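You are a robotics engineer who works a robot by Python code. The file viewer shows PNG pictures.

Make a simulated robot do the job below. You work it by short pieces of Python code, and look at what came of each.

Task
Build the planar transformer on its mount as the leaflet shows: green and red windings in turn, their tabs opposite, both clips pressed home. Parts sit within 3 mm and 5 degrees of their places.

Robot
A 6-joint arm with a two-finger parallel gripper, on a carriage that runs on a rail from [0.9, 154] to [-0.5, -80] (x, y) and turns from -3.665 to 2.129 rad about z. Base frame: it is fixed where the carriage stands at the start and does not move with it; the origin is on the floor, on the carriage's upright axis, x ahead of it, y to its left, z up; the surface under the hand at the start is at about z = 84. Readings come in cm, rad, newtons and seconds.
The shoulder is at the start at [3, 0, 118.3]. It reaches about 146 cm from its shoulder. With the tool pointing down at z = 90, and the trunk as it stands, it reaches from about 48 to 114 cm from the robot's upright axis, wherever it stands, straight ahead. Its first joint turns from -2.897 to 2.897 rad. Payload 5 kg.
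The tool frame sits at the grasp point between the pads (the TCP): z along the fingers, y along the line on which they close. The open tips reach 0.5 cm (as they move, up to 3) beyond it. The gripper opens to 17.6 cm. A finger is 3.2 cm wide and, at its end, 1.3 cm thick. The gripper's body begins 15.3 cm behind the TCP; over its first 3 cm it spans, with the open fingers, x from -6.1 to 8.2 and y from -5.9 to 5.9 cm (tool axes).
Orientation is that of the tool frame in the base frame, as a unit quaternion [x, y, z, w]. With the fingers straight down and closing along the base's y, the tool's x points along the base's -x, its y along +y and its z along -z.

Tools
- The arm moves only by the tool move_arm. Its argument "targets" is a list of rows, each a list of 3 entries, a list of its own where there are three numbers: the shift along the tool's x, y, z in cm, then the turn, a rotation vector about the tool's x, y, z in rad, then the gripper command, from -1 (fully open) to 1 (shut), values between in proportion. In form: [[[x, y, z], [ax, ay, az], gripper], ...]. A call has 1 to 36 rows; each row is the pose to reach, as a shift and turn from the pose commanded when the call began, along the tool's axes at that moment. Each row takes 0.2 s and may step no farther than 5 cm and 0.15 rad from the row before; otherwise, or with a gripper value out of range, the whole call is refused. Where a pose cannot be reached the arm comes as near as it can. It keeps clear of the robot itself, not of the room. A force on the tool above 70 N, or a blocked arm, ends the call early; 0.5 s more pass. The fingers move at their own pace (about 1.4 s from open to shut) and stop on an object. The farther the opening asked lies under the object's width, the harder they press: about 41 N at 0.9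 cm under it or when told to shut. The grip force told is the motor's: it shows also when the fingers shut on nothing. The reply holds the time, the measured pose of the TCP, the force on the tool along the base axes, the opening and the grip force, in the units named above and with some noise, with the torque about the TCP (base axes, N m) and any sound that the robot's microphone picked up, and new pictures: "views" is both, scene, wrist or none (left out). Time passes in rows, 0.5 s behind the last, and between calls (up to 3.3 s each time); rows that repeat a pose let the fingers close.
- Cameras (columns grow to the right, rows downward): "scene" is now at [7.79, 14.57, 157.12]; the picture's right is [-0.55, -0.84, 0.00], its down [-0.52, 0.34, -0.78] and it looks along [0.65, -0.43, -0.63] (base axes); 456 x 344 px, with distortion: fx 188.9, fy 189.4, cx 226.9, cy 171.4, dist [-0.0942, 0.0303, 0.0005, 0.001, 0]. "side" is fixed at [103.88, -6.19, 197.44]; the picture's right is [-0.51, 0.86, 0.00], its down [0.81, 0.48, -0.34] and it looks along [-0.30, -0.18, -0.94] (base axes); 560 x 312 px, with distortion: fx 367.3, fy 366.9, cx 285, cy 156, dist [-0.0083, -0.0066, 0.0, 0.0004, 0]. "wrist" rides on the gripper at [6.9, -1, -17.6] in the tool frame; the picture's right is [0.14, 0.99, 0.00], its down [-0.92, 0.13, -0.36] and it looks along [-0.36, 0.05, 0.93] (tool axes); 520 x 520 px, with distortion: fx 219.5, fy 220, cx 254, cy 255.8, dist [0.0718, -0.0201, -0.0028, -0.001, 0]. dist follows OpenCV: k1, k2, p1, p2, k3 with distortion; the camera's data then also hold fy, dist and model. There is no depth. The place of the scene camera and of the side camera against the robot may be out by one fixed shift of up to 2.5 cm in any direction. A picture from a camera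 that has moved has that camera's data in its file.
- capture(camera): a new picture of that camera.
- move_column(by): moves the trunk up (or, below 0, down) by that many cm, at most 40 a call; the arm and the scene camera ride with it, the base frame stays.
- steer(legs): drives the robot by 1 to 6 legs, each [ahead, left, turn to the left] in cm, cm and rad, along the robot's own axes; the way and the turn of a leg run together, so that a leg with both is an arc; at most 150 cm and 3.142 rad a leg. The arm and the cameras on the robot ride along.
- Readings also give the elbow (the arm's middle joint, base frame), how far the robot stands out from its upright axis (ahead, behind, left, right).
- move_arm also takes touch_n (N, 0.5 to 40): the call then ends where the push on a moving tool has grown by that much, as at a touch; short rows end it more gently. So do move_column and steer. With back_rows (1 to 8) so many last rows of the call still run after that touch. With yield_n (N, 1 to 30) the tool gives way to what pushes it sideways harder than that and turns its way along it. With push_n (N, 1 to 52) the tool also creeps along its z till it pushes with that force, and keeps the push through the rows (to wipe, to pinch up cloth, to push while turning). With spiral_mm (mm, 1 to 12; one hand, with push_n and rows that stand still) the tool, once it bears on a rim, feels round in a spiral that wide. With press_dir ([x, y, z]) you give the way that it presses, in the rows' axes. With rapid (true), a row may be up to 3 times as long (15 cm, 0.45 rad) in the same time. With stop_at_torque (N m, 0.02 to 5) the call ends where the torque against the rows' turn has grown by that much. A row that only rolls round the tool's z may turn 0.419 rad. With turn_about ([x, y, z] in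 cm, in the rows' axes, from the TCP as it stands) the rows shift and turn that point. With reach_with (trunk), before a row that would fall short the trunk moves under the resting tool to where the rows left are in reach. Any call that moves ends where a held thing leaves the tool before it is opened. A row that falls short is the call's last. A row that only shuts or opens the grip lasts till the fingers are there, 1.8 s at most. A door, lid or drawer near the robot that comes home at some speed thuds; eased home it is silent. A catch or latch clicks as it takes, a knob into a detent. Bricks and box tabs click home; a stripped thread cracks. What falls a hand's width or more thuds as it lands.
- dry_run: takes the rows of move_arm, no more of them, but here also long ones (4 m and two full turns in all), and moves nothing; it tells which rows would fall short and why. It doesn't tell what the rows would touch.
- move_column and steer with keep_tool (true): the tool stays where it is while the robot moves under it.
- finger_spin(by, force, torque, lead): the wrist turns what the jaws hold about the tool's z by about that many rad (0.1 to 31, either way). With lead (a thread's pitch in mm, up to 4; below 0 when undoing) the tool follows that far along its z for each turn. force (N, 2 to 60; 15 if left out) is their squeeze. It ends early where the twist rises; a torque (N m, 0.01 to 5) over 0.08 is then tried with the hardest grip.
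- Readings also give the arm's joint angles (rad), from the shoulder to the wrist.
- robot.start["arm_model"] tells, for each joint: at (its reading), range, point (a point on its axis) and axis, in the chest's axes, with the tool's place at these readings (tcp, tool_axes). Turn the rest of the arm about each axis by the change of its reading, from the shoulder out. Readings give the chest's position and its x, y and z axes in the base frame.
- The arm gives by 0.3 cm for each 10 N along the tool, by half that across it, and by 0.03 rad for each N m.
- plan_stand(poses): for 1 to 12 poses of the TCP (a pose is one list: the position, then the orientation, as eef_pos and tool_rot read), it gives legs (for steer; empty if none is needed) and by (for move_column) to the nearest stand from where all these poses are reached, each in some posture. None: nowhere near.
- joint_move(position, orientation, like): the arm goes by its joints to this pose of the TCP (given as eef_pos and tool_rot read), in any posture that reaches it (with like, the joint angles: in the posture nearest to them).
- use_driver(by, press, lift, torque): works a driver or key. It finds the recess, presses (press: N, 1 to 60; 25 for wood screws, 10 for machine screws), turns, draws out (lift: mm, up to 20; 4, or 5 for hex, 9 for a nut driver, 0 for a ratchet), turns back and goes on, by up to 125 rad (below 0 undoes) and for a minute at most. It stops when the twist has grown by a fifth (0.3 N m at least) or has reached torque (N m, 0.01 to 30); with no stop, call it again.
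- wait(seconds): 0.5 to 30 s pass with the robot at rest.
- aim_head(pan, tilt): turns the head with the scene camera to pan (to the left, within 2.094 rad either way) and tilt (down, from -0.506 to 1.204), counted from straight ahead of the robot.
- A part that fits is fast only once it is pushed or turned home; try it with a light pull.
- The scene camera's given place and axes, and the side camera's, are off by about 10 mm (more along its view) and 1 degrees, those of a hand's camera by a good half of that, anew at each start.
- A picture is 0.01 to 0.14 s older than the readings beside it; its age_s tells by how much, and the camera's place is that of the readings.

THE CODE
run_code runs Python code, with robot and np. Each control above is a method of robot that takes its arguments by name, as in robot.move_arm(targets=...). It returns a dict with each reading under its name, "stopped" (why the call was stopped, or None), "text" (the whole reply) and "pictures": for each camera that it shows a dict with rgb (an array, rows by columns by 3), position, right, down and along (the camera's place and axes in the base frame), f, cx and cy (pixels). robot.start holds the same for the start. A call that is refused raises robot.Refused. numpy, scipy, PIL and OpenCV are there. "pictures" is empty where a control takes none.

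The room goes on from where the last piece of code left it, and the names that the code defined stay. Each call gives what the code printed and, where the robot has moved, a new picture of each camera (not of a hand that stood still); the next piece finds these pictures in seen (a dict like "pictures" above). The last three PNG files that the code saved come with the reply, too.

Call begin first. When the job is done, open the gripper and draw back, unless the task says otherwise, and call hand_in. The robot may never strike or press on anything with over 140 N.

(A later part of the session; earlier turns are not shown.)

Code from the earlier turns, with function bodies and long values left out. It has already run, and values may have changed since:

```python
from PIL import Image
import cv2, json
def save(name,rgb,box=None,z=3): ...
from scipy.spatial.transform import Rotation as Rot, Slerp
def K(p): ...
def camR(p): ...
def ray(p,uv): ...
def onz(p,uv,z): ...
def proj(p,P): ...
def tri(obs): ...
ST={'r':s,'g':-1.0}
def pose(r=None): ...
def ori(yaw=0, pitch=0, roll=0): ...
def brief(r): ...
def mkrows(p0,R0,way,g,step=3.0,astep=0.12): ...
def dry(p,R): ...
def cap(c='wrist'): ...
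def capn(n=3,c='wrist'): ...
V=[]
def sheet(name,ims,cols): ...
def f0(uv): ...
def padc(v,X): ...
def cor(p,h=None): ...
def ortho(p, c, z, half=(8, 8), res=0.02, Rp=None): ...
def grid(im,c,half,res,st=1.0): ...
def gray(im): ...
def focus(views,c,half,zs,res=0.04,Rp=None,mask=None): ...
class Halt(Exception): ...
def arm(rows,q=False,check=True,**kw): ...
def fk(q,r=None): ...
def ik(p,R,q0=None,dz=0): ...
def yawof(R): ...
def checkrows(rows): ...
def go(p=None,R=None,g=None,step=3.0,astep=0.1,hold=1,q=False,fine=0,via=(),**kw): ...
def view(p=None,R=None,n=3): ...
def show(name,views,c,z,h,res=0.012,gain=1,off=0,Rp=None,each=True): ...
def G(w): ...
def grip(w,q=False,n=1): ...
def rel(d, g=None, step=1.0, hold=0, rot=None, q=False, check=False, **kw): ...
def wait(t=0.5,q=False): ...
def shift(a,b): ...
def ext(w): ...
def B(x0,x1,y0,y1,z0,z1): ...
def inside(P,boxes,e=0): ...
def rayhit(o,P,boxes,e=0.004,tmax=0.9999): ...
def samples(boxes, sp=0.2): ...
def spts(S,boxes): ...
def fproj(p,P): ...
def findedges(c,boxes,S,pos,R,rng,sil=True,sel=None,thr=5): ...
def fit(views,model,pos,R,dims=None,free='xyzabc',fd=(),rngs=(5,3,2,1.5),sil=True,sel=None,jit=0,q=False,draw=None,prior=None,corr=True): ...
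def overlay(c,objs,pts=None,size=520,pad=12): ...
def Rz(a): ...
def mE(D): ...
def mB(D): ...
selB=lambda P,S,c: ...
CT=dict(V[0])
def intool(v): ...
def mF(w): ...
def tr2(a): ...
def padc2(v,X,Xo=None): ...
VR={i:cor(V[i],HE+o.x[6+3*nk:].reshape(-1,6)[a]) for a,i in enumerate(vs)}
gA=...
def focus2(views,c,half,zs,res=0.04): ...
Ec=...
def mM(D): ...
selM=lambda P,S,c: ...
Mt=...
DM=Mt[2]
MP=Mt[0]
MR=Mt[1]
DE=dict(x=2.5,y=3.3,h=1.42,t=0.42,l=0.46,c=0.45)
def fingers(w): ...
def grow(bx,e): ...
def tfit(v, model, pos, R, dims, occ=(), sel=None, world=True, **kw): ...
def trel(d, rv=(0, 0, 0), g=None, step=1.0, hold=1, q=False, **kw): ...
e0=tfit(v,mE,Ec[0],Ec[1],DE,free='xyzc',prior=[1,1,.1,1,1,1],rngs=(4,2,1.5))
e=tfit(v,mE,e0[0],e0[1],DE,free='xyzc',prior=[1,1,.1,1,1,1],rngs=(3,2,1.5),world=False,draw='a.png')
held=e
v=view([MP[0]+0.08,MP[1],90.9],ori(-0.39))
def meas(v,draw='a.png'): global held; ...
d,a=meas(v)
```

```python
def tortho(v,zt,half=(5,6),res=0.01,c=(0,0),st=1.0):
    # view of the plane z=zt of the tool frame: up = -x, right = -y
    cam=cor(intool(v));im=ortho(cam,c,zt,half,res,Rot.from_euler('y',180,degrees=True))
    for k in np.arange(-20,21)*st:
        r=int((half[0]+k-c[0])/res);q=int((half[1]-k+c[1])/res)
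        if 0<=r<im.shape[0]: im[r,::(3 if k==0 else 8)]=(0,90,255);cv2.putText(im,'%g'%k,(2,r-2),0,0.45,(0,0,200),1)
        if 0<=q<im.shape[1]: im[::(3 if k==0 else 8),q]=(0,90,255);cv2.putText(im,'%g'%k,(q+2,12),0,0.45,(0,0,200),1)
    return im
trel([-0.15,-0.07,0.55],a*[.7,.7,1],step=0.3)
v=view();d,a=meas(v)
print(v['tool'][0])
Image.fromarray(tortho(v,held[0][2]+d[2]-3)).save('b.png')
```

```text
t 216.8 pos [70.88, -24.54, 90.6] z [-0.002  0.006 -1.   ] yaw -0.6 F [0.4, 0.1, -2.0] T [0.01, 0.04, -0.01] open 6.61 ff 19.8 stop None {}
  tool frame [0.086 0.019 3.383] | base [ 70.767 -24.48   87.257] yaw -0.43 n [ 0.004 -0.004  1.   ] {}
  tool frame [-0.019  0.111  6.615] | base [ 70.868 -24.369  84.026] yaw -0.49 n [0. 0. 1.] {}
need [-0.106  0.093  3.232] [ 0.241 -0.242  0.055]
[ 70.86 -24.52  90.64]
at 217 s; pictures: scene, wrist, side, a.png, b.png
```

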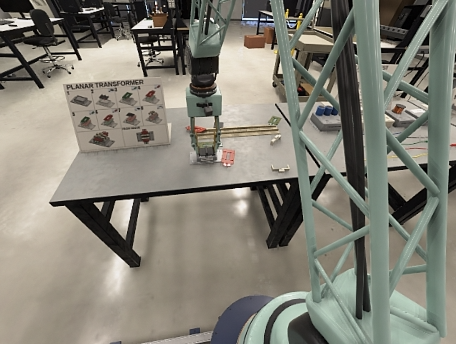

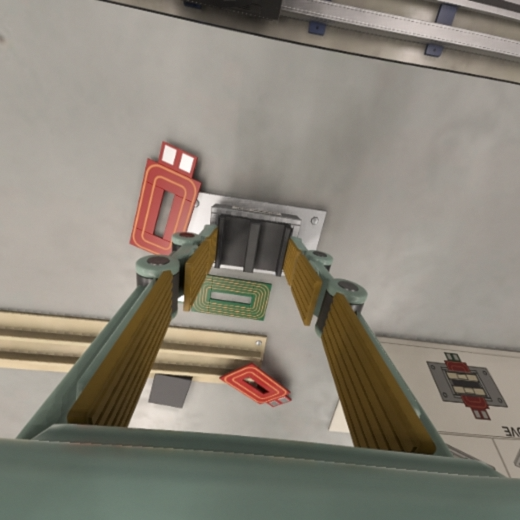

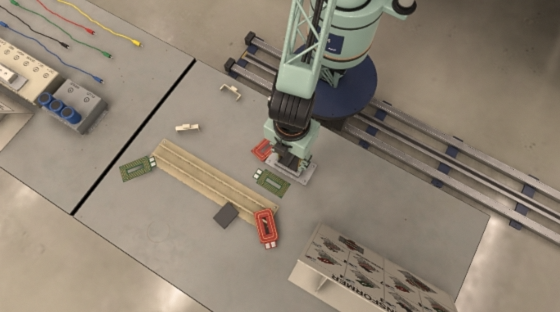

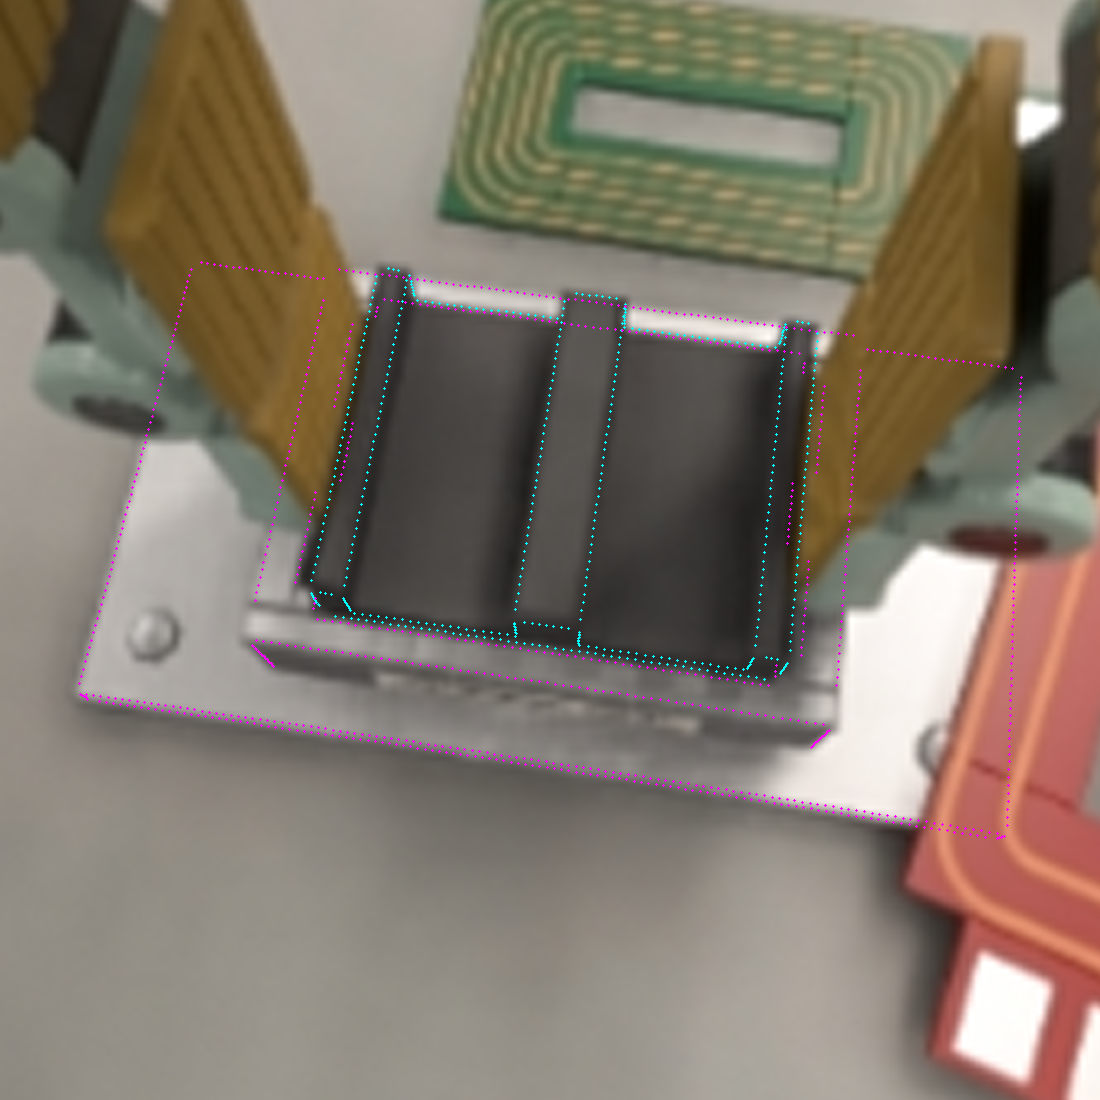

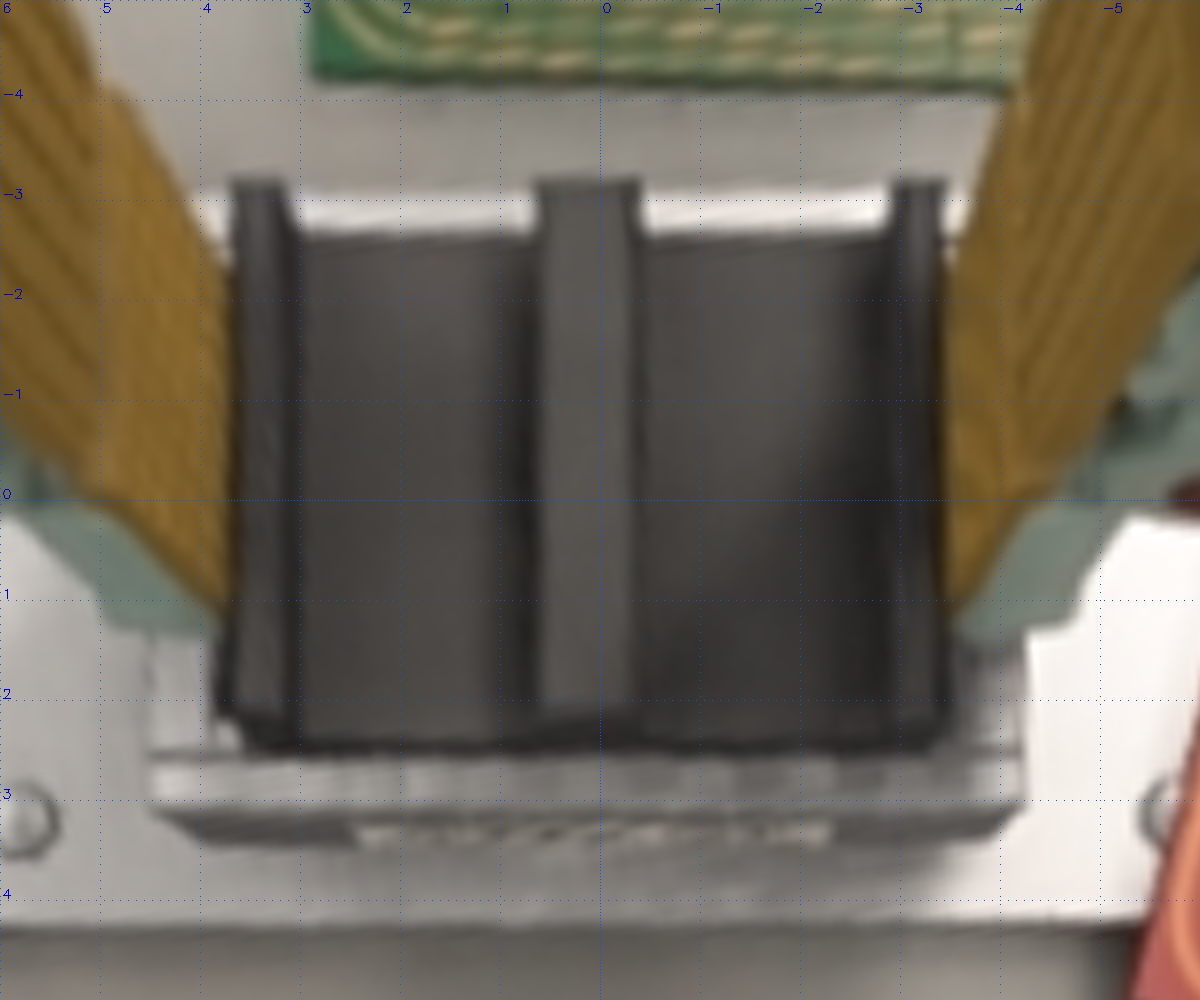

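```python
trel([-0.09,0.1,0.0])
v=view();d,a=meas(v)
if np.hypot(d[0],d[1])>0.05:
    trel([d[0],d[1],0]);v=view();d,a=meas(v)
if np.hypot(d[0],d[1])<0.08:
    r=trel([0,0,1.0],step=0.08,touch_n=4,hold=0);wait(0.6)
    v=view();d,a=meas(v)
Image.fromarray(tortho(v,held[0][2]+d[2]-3)).save('b.png')
```

```text
t 217.7 pos [70.96, -24.47, 90.65] z [-0.002  0.004 -1.   ] yaw -0.6 F [0.4, 0.5, -1.6] T [0.0, 0.01, 0.02] open 6.61 ff 19.5 stop None {}
  tool frame [0.079 0.024 3.383] | base [ 70.875 -24.435  87.277] yaw -0.53 n [ 0.004 -0.004  1.   ] {}
  tool frame [-0.016  0.015  6.576] | base [ 70.963 -24.426  84.084] yaw -0.44 n [0. 0. 1.] {}
need [-0.095 -0.01   3.193] [ 0.241 -0.242 -0.093]
t 218.7 pos [71.01, -24.53, 90.48] z [-0.004  0.006 -1.   ] yaw -0.7 F [-0.2, -0.3, -1.1] T [0.0, 0.02, -0.01] open 6.61 ff 19.2 stop None {}
  tool frame [0.086 0.025 3.383] | base [ 70.908 -24.484  87.107] yaw -0.54 n [ 0.004 -0.004  1.   ] {}
  tool frame [0.099 0.017 6.5  ] | base [ 70.888 -24.473  83.991] yaw -0.52 n [0. 0. 1.] {}
need [ 0.014 -0.008  3.117] [ 0.241 -0.241 -0.019]
t 220.8 pos [71.12, -24.42, 90.19] z [-0.002  0.006 -1.   ] yaw -0.6 F [-0.5, -1.1, -1.1] T [0.06, 0.05, 0.03] open 6.61 ff 19.3 stop stopped in row 5: the force on the tool changed by as much as was asked; the commanded pose now lies on the row's line, as far along as the tool got {}
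  ! ["stopped in row 5: the force on the tool changed by as much as was asked; the commanded pose now lies on the row's line, as far along as the tool got"]
t 221.4 pos [71.12, -24.42, 90.19] z [-0.002  0.006 -1.   ] yaw -0.6 F [0.1, -0.3, -0.9] T [0.01, -0.01, 0.02] open 6.61 ff 19.5 stop None {'mean force': [-0.35, -0.82, -0.17]}
  tool frame [0.085 0.021 3.383] | base [ 71.029 -24.378  86.807] yaw -0.39 n [ 0.004 -0.004  1.   ] {}
  tool frame [ 0.108 -0.053  6.259] | base [ 70.999 -24.435  83.931] yaw -0.37 n [-0. -0.  1.] {}
need [ 0.023 -0.074  2.876] [ 0.241 -0.242 -0.02 ]
at 222 s; pictures: scene, wrist, side, a.png, b.png
```

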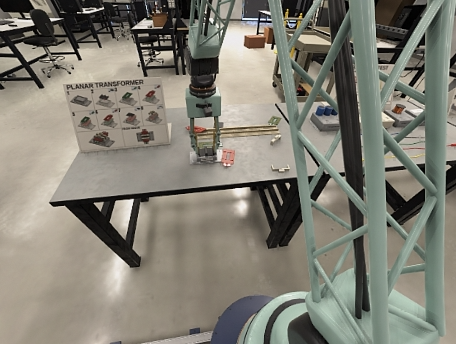

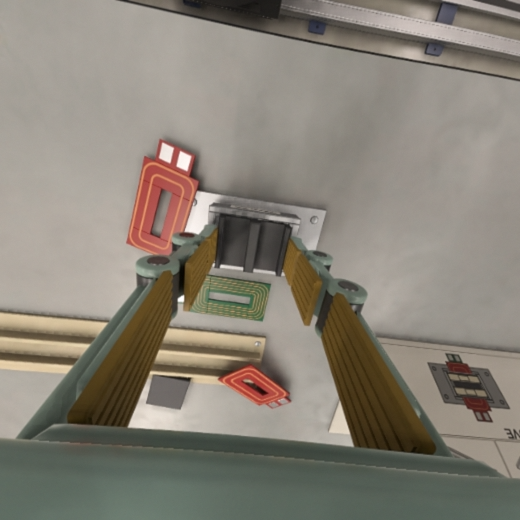

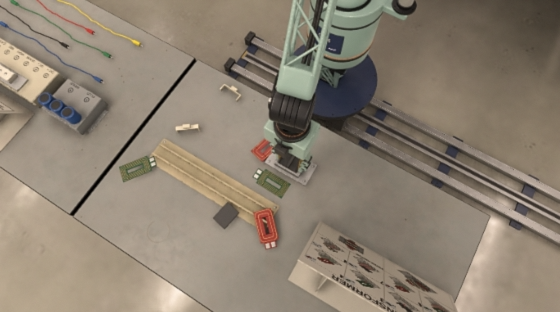

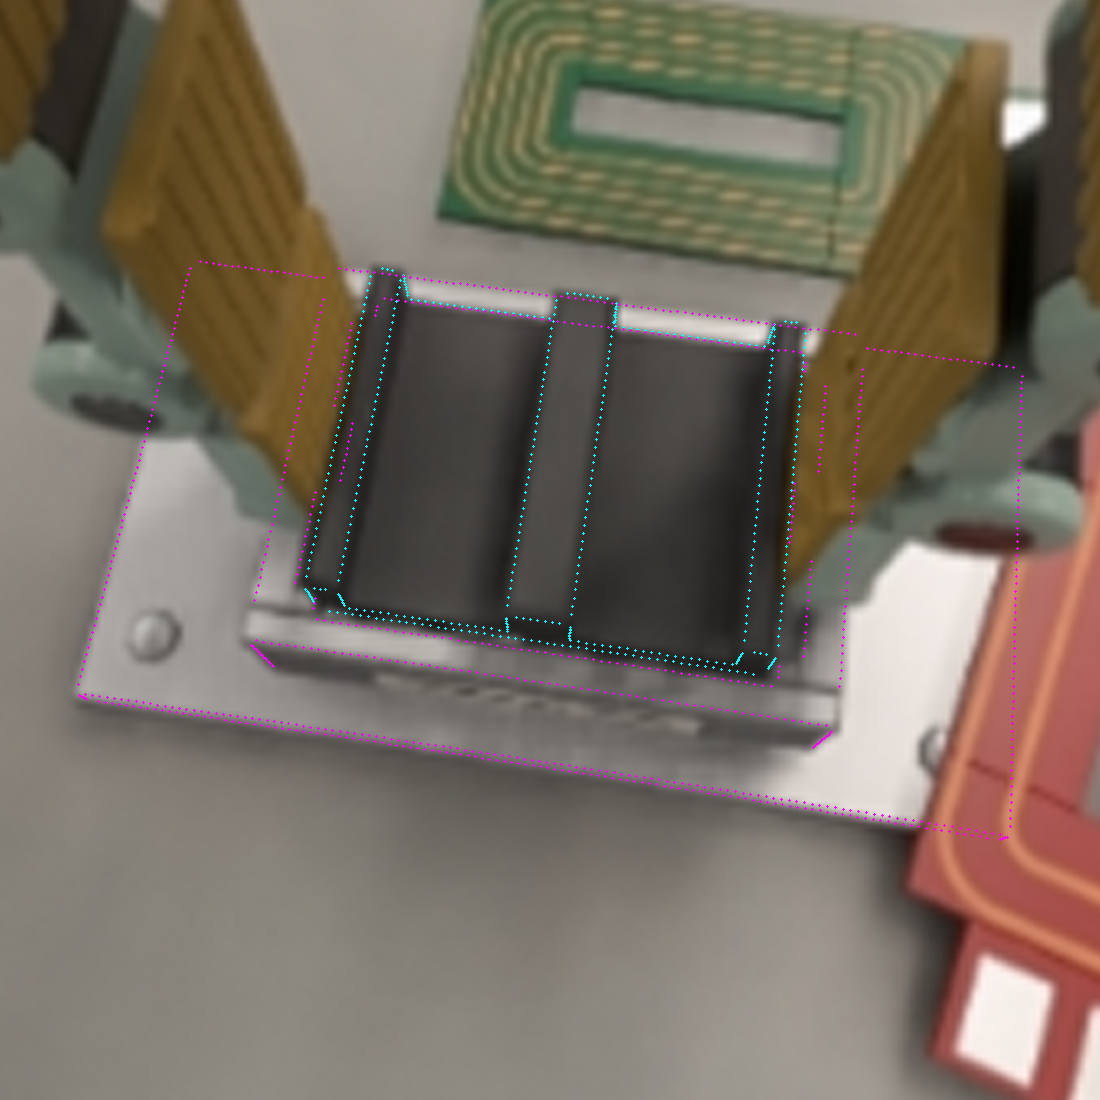

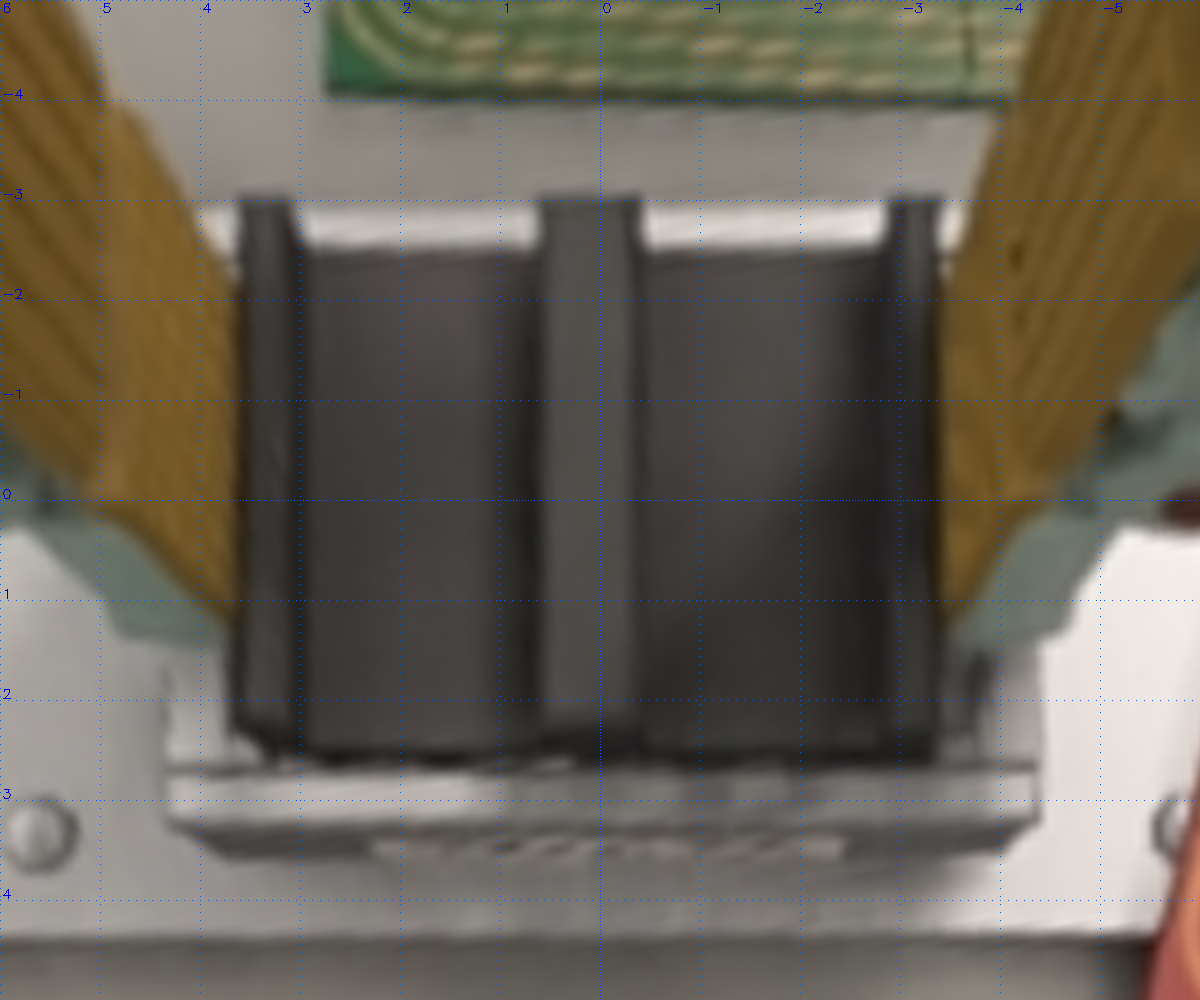

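```python
trel([0.02,-0.06,0.0],q=True);wait(0.6)
for i in range(4):
    trel([0,0,0.08],q=True);r=wait(0.6)
    v=view();d,a=meas(v)
    if r['mean force'][2]>5: break
```

```text
t 223.1 pos [71.01, -24.38, 90.37] z [-0.002  0.006 -1.   ] yaw -0.7 F [0.4, -0.7, -1.4] T [0.0, 0.0, -0.03] open 6.61 ff 19.1 stop None {'mean force': [0.21, -0.23, -1.4]}
t 224.2 pos [71.1, -24.59, 90.17] z [-0.002  0.006 -1.   ] yaw -0.6 F [0.1, 0.6, -1.9] T [0.01, -0.03, 0.03] open 6.61 ff 19.6 stop None {'mean force': [0.13, 0.23, -1.49]}
  tool frame [0.085 0.022 3.383] | base [ 71.009 -24.547  86.787] yaw -0.36 n [ 0.004 -0.004  1.   ] {}
  tool frame [0.094 0.04  6.188] | base [ 70.994 -24.512  83.983] yaw -0.35 n [-0. -0.  1.] {}
need [0.01  0.018 2.804] [ 0.241 -0.242 -0.009]
t 225.7 pos [71.01, -24.42, 90.12] z [-0.002  0.006 -1.   ] yaw -0.6 F [2.9, -0.6, -1.0] T [0.01, -0.05, 0.08] open 6.61 ff 19.1 stop None {'mean force': [1.16, -0.11, -0.95]}
  tool frame [-0.011  0.023  3.383] | base [ 71.015 -24.377  86.737] yaw -0.19 n [ 0.004 -0.004  1.   ] {}
  tool frame [0.02  0.041 6.084] | base [ 70.978 -24.342  84.036] yaw -0.42 n [0. 0. 1.] {}
need [0.031 0.019 2.701] [ 0.24  -0.242  0.228]
t 227.3 pos [70.96, -24.48, 90.08] z [-0.002  0.004 -1.   ] yaw -0.6 F [-0.2, -1.3, -0.9] T [-0.09, -0.06, 0.03] open 6.61 ff 19.4 stop None {'mean force': [-0.15, -0.8, -0.62]}
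  tool frame [-0.011  0.023  3.383] | base [ 70.965 -24.443  86.697] yaw -0.14 n [ 0.004 -0.002  1.   ] {}
  tool frame [ 0.025 -0.023  6.074] | base [ 70.923 -24.479  84.006] yaw -0.38 n [-0. -0.  1.] {}
need [ 0.036 -0.047  2.691] [ 0.126 -0.242  0.238]
t 228.9 pos [70.96, -24.48, 90.08] z [-0.002  0.004 -1.   ] yaw -0.6 F [-1.2, -1.3, -0.1] T [-0.05, -0.03, 0.0] open 6.61 ff 19.4 stop None {'mean force': [-0.44, -1.2, -0.37]}
  tool frame [-0.008  0.022  3.383] | base [ 70.962 -24.445  86.697] yaw -0.12 n [ 0.004 -0.002  1.   ] {}
  tool frame [ 0.025 -0.024  6.077] | base [ 70.922 -24.48   84.003] yaw -0.39 n [-0. -0.  1.] {}
need [ 0.034 -0.046  2.693] [ 0.126 -0.242  0.267]
at 229 s; pictures: scene, wrist, side, a.png
```

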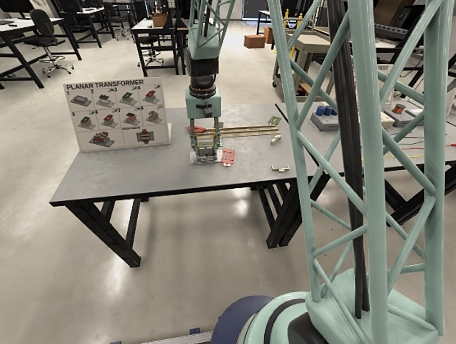

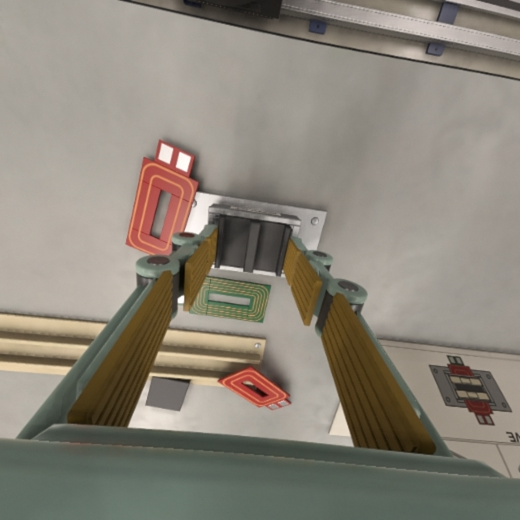

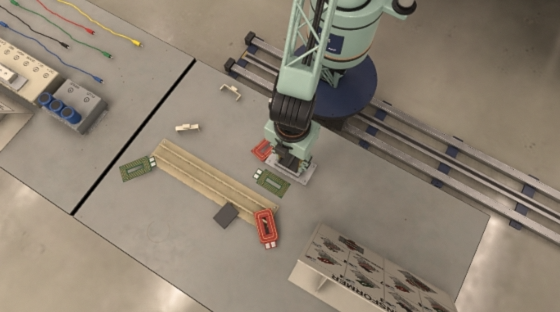

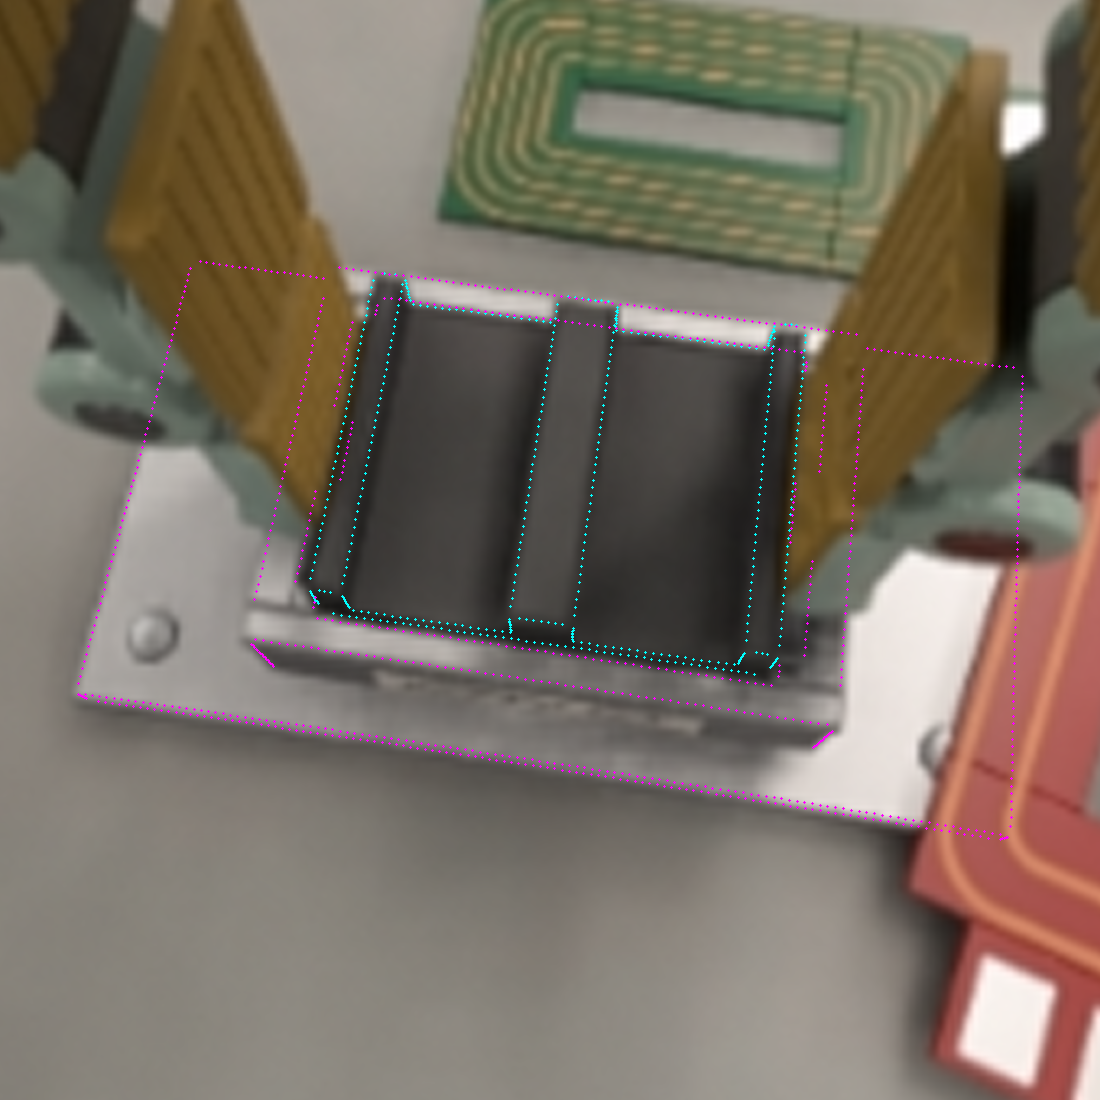

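```python
for i in range(5):
    trel([0,0,0.08],q=True);r=wait(0.6)
    v=view();d,a=meas(v)
    if r['mean force'][2]>5: break
```

```text
t 230.5 pos [70.96, -24.48, 90.07] z [ 0.002  0.002 -1.   ] yaw -0.6 F [0.1, -0.6, 3.0] T [-0.1, -0.09, -0.01] open 6.61 ff 19.6 stop None {'mean force': [-0.25, -0.04, 2.56]}
  tool frame [-0.004  0.022  3.383] | base [ 70.971 -24.444  86.687] yaw -0.18 n [ 0.    -0.002  1.   ] {}
  tool frame [ 0.037 -0.027  6.066] | base [ 70.935 -24.482  84.004] yaw -0.4 n [ 0. -0.  1.] {}
need [ 0.04  -0.049  2.683] [ 0.127 -0.012  0.223]
t 232.2 pos [70.96, -24.48, 90.07] z [ 0.004  0.002 -1.   ] yaw -0.6 F [-0.7, -0.5, 4.7] T [-0.12, -0.12, 0.04] open 6.61 ff 19.5 stop None {'mean force': [-0.33, -0.03, 5.24]}
  tool frame [-0.003  0.024  3.383] | base [ 70.977 -24.449  86.687] yaw -0.19 n [-0.002 -0.     1.   ] {}
  tool frame [ 0.043 -0.025  6.068] | base [ 70.941 -24.492  84.002] yaw -0.36 n [-0.  0.  1.] {}
need [ 0.046 -0.049  2.685] [0.013 0.103 0.176]
at 233 s; pictures: scene, wrist, side, a.png
```

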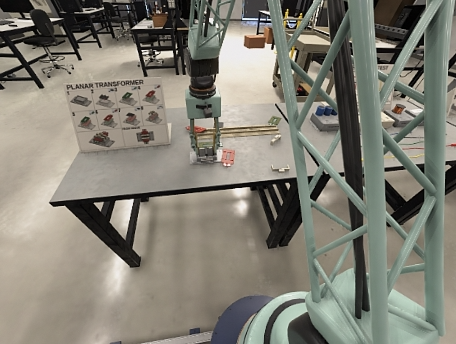

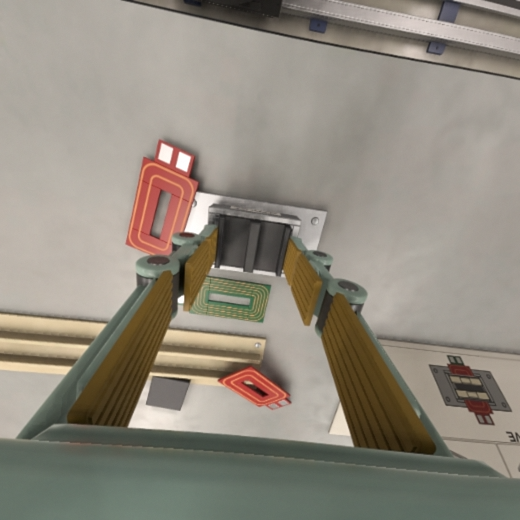

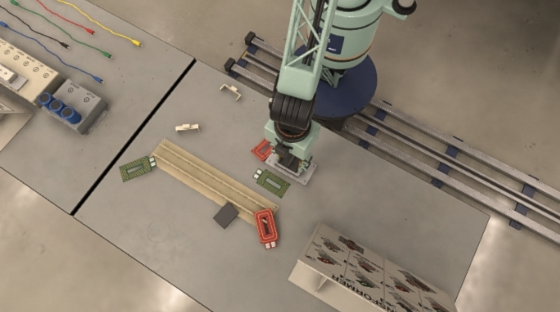

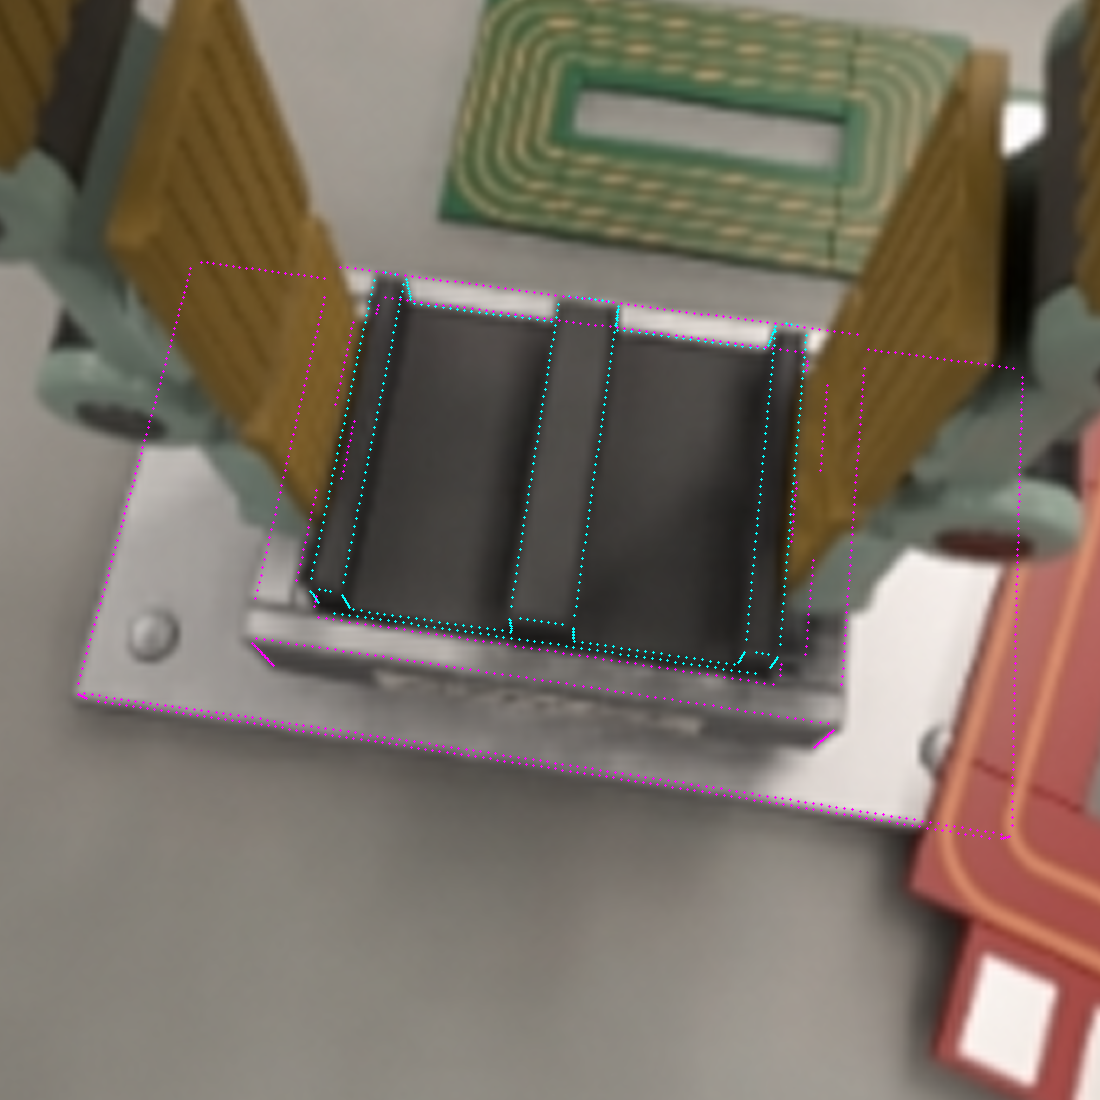

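```python
trel([0,0,-0.12],q=True)
grip(7.6,n=3)
trel([0,0,-3],step=0.5,q=True)
grip(12.6,n=2,q=True)
n3=len(V)
view([70.9,-24.4,94],ori(0))
view([70.9,-24.4,94.5],ori(0,0,25))
view([70.9,-24.4,94.5],ori(0,0,-25))
view([72,-24.4,94],ori(90))
view([72,-24.4,94],ori(165,22))
view([72,-24.4,94],ori(90))
for v in V[n3:]:
    m=tfit(v,mM,MP,MR,DM,free='xyzc',prior=[1,1,.08,1,1,1],rngs=(3,2,1.5,1.2),sel=selM,occ=[(grow(mE(DE),.15),v['tool'][1].inv().apply(MP+[0,0,2.68]-v['tool'][0]),v['tool'][1].inv()*MR)],q=True)
    e=tfit(v,mE,m[0]+m[1].apply([0,0,2.68]),m[1],DE,world=False,free='xyc' if v is V[n3] else 'xyzc',prior=[1,1,.05,1,1,1],rngs=(2,1.5,1.2),sel=lambda P,S,c:P[:,2]>0.35,q=True)
    print(m[1].inv().apply(e[0]-m[0]),np.degrees((m[1].inv()*e[1]).as_rotvec()))
sheet('a.png',[overlay(cor(v),[([B(-3,3,-5,5,0,.1)],MP+[0,0,3],MR)],size=560)*0+cv2.resize(np.clip(v['rgb'],0,255).astype(np.uint8)[int(u[1])-65:int(u[1])+65,int(u[0])-65:int(u[0])+65][::-1,::-1],(560,560),interpolation=cv2.INTER_CUBIC) for v in V[n3:] for u in [fproj(cor(v),(MP+[0,0,3])[None])[0]]],3)
```

```text
t 235.1 pos [70.96, -24.48, 90.08] z [ 0.     0.004 -1.   ] yaw -0.6 F [-0.3, 0.3, 0.1] T [0.0, -0.02, -0.05] open 7.63 ff 0.1 stop None {'mean force': [-0.05, 0.44, 0.11]}
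  ! ['mean force: [-0.05, 0.44, 0.11]']
[0.051 0.041 2.68 ] [ 0.001 -0.002  0.509]
[0.043 0.035 2.683] [ 0.005 -0.279 -0.594]
[0.063 0.057 2.712] [ 0.014 -0.499  1.085]
[ 0.018 -0.054  3.054] [-0.   -0.    0.05]
[0.135 0.085 2.725] [-0.097  0.026 -0.25 ]
[ 0.029 -0.047  3.028] [ 0.    -0.     0.044]
at 257 s; pictures: scene, wrist, side, a.png
```

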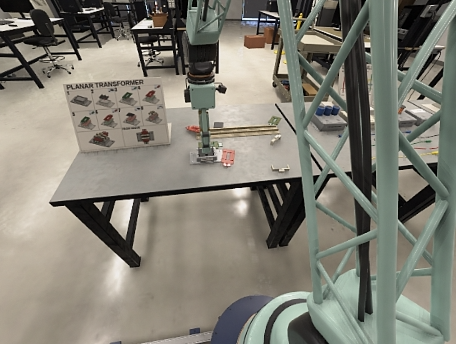

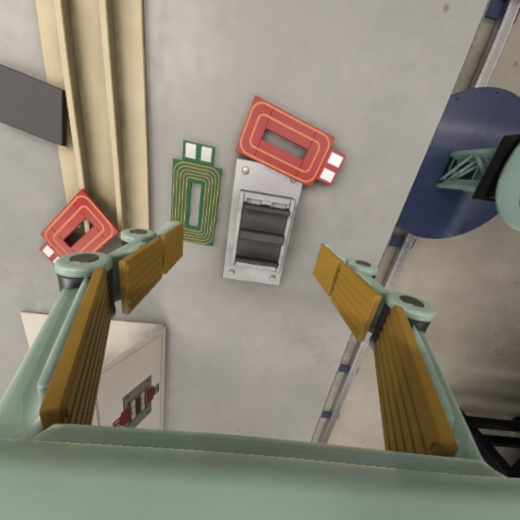

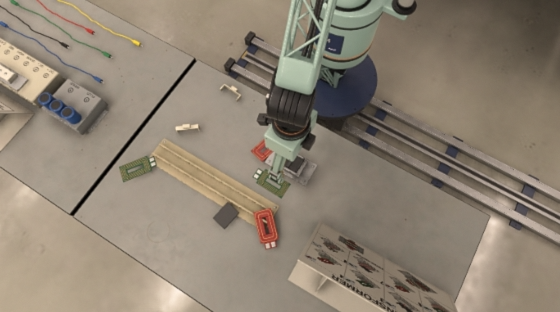

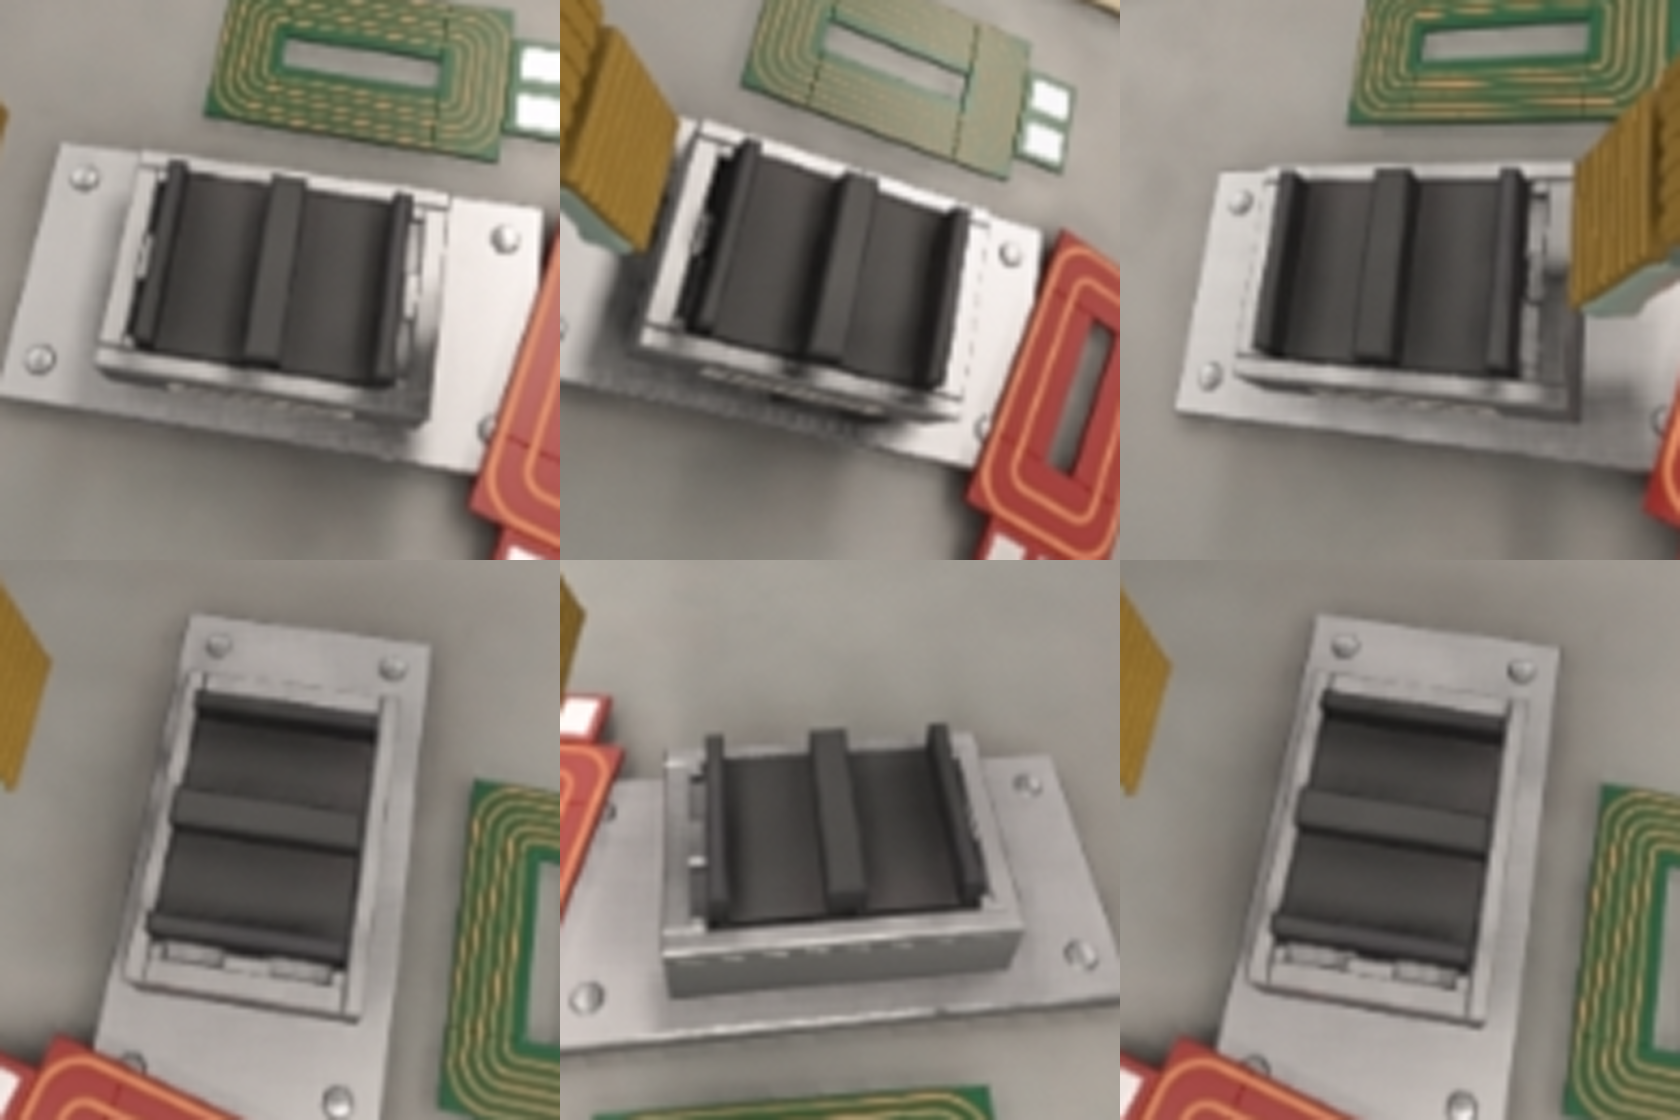

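```python
Ef=fit(V[n3:],mE,MP+[0,0,2.68],MR,DE,jit=0.05,rngs=(2.5,1.5,1.2),sel=lambda P,S,c:P[:,2]>0.35,fd=('x','y','t','l','c'));print(Ef[3])
DB=dict(gA[2]);DB['tx']=6.7
def gpose(bp,bR,sg):
    # tool pose for a lengthwise grip; sg=+1: tab at tool +y
    ex=bR.apply([1,0,0]);n=bR.apply([0,0,1]);y=sg*ex;z=-n;x=np.cross(y,z)
    return bp+ex*1.0,Rot.from_matrix(np.stack([x,y,z],1))
c,R=gpose(gA[0],gA[1],-1)
go([c[0],c[1],93],R,q=True)
grip(12.3,n=2,q=True)
v=view([c[0],c[1],87.6],R)
b=tfit(v,mB,gA[0],gA[1],DB,free='xyzc',prior=[1,1,.2,1,1,1],rngs=(3,2,1.5),sel=selB,draw='a.png')
Image.fromarray(tortho(v,b[0][2],(4,8),0.012)).save('b.png')
```

```text
pos [ 70.876 -24.352  86.625] yaw -0.52 n [-0.017  0.001  1.   ] {'x': np.float64(2.58), 'y': np.float64(3.35), 't': np.float64(0.709), 'l': np.float64(0.479), 'c': np.float64(0.442)} med 0.133 839
[[ 0.099 -0.072 -0.48 ]
 [ 0.001  0.062  0.085]
 [-0.038 -0.01   0.02 ]
 [-0.125  0.027 -0.019]
 [ 0.009 -0.091  0.014]
 [ 0.021  0.031 -0.01 ]]
  tool frame [-0.17   0.987  3.161] | base [ 79.256 -25.955  84.407] yaw -91.79 n [-0. -0.  1.] {}
at 263 s; pictures: scene, wrist, side, a.png, b.png
```

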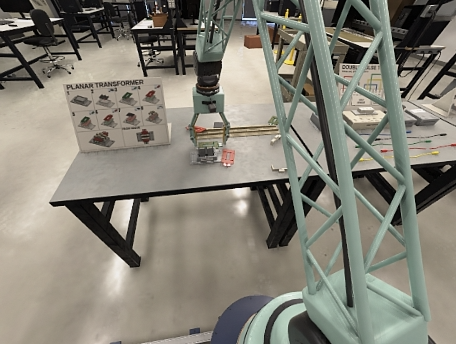

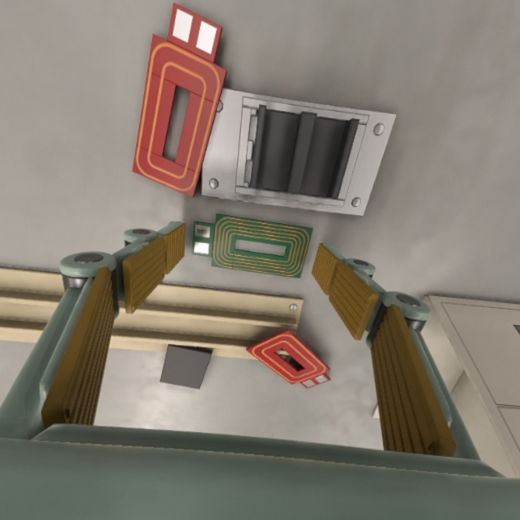

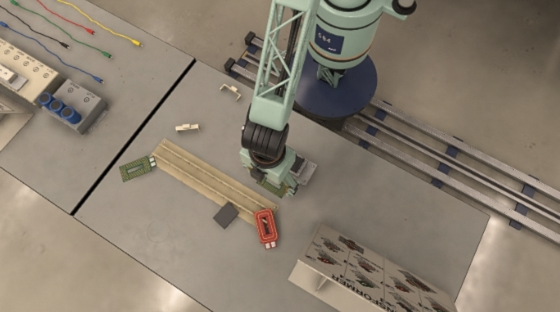

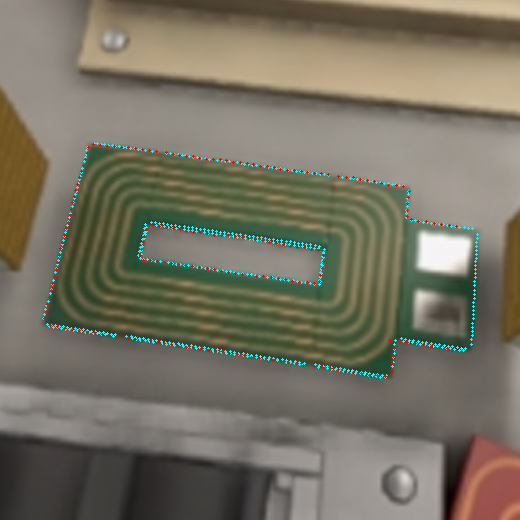

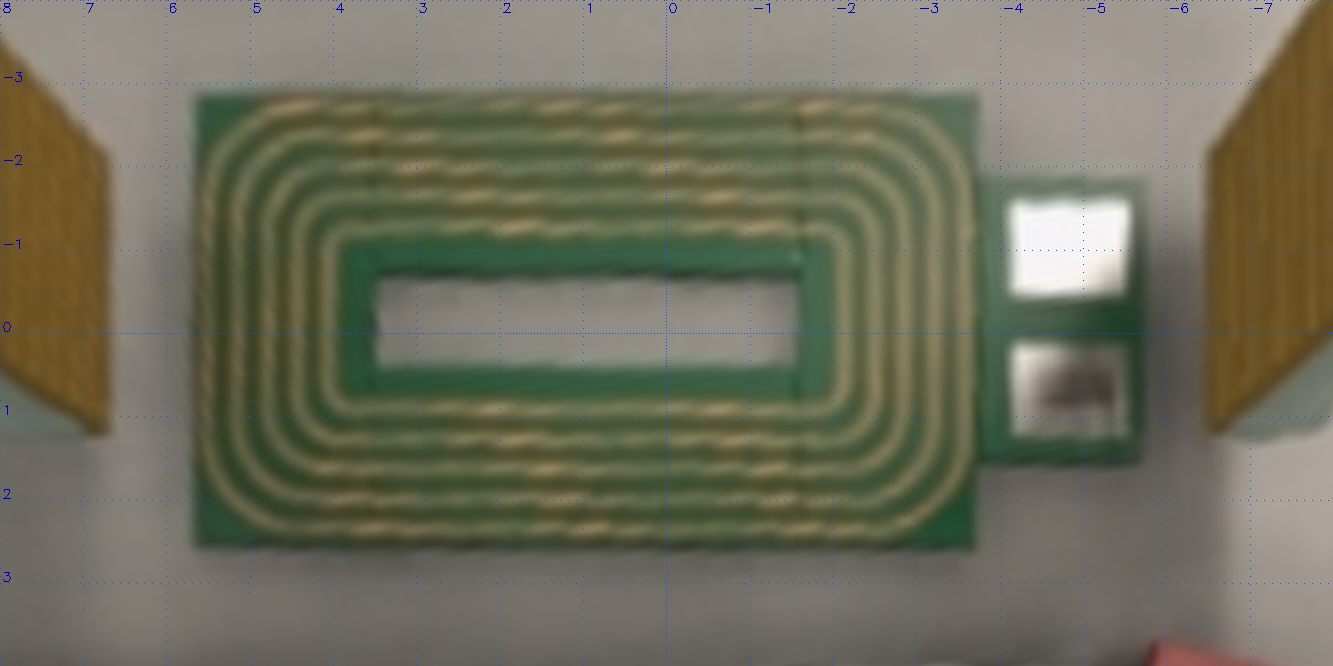

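```python
trel([-0.17,0,0.7],step=0.3)
r=trel([0,0,1.2],step=0.1,touch_n=3,hold=0,q=True);wait(0.6)
grip(11.7,n=2)
wait(0.6)
```

```text
t 263.8 pos [79.28, -26.86, 86.78] z [ 0.002 -0.002 -1.   ] yaw -1.7 F [0.0, -0.5, -0.2] T [0.03, 0.04, -0.01] open 12.32 ff 0.0 stop None {}
t 265.6 pos [79.21, -27.03, 86.15] z [ 0.002 -0.002 -1.   ] yaw -1.7 F [1.1, 0.2, 0.0] T [0.05, 0.01, -0.01] open 12.32 ff 0.2 stop stopped in row 7: the force on the tool changed by as much as was asked; the commanded pose now lies on the row's line, as far along as the tool got {}
  ! ["stopped in row 7: the force on the tool changed by as much as was asked; the commanded pose now lies on the row's line, as far along as the tool got"]
t 266.2 pos [79.21, -27.03, 86.14] z [ 0.002 -0.002 -1.   ] yaw -1.7 F [0.0, -0.2, -0.6] T [0.01, -0.03, 0.03] open 12.32 ff 0.1 stop None {'mean force': [-0.05, 0.2, 0.1]}
t 266.9 pos [79.11, -26.95, 86.38] z [ 0.002 -0.002 -1.   ] yaw -1.6 F [-0.6, 0.7, 3.2] T [0.09, 0.05, -0.04] open 11.74 ff 0.5 stop None {'mean force': [-0.16, 0.6, 2.12]}
  ! ['mean force: [-0.16, 0.6, 2.12]']
t 267.5 pos [79.11, -26.95, 86.38] z [ 0.002 -0.002 -1.   ] yaw -1.6 F [-0.6, -0.7, 3.1] T [0.01, 0.0, 0.0] open 11.74 ff 0.2 stop None {'mean force': [-0.23, 0.06, 2.87]}
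at 268 s; pictures: scene, wrist, side
```

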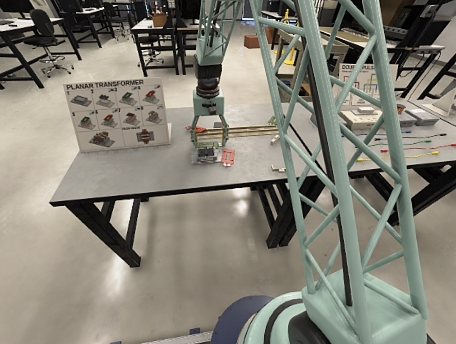

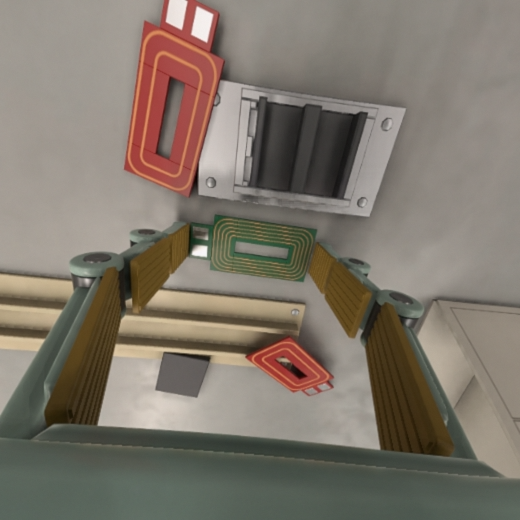

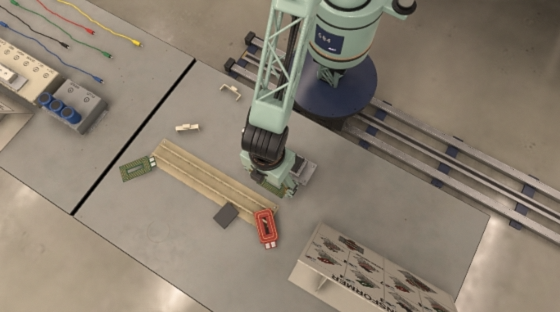

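```python
grip(10.85,n=3)
v=view();b0=tfit(v,mB,gA[0],gA[1],DB,free='xyzc',prior=[1,1,.2,1,1,1],rngs=(3,2,1.5),sel=selB)
trel([0,0,-1.5],step=0.25)
v=view();b=tfit(v,mB,b0[0],b0[1],DB,world=False,prior=[1,1,.2,.05,.05,1],rngs=(3,2,1.5),sel=selB,draw='a.png')
```

```text
t 268.5 pos [79.16, -26.9, 86.45] z [ 0.002 -0.002 -1.   ] yaw -1.6 F [-1.0, -1.0, 4.5] T [0.01, 0.05, 0.02] open 11.4 ff 22.7 stop None {'mean force': [-0.01, -0.82, 4.8]}
  ! ['mean force: [-0.01, -0.82, 4.8]']
  tool frame [-0.02   1.061  2.106] | base [ 79.214 -25.844  84.342] yaw -91.4 n [0. 0. 1.] {}
t 270.5 pos [79.22, -26.95, 87.8] z [ 0.002 -0.002 -1.   ] yaw -1.6 F [-0.5, -0.4, -0.4] T [-0.01, -0.02, 0.01] open 11.4 ff 22.6 stop None {}
  tool frame [0.133 1.134 1.608] | base [ 79.112 -25.826  86.16 ] yaw -91.18 n [-0.029  0.001  1.   ] {}
at 271 s; pictures: scene, wrist, side, a.png
```

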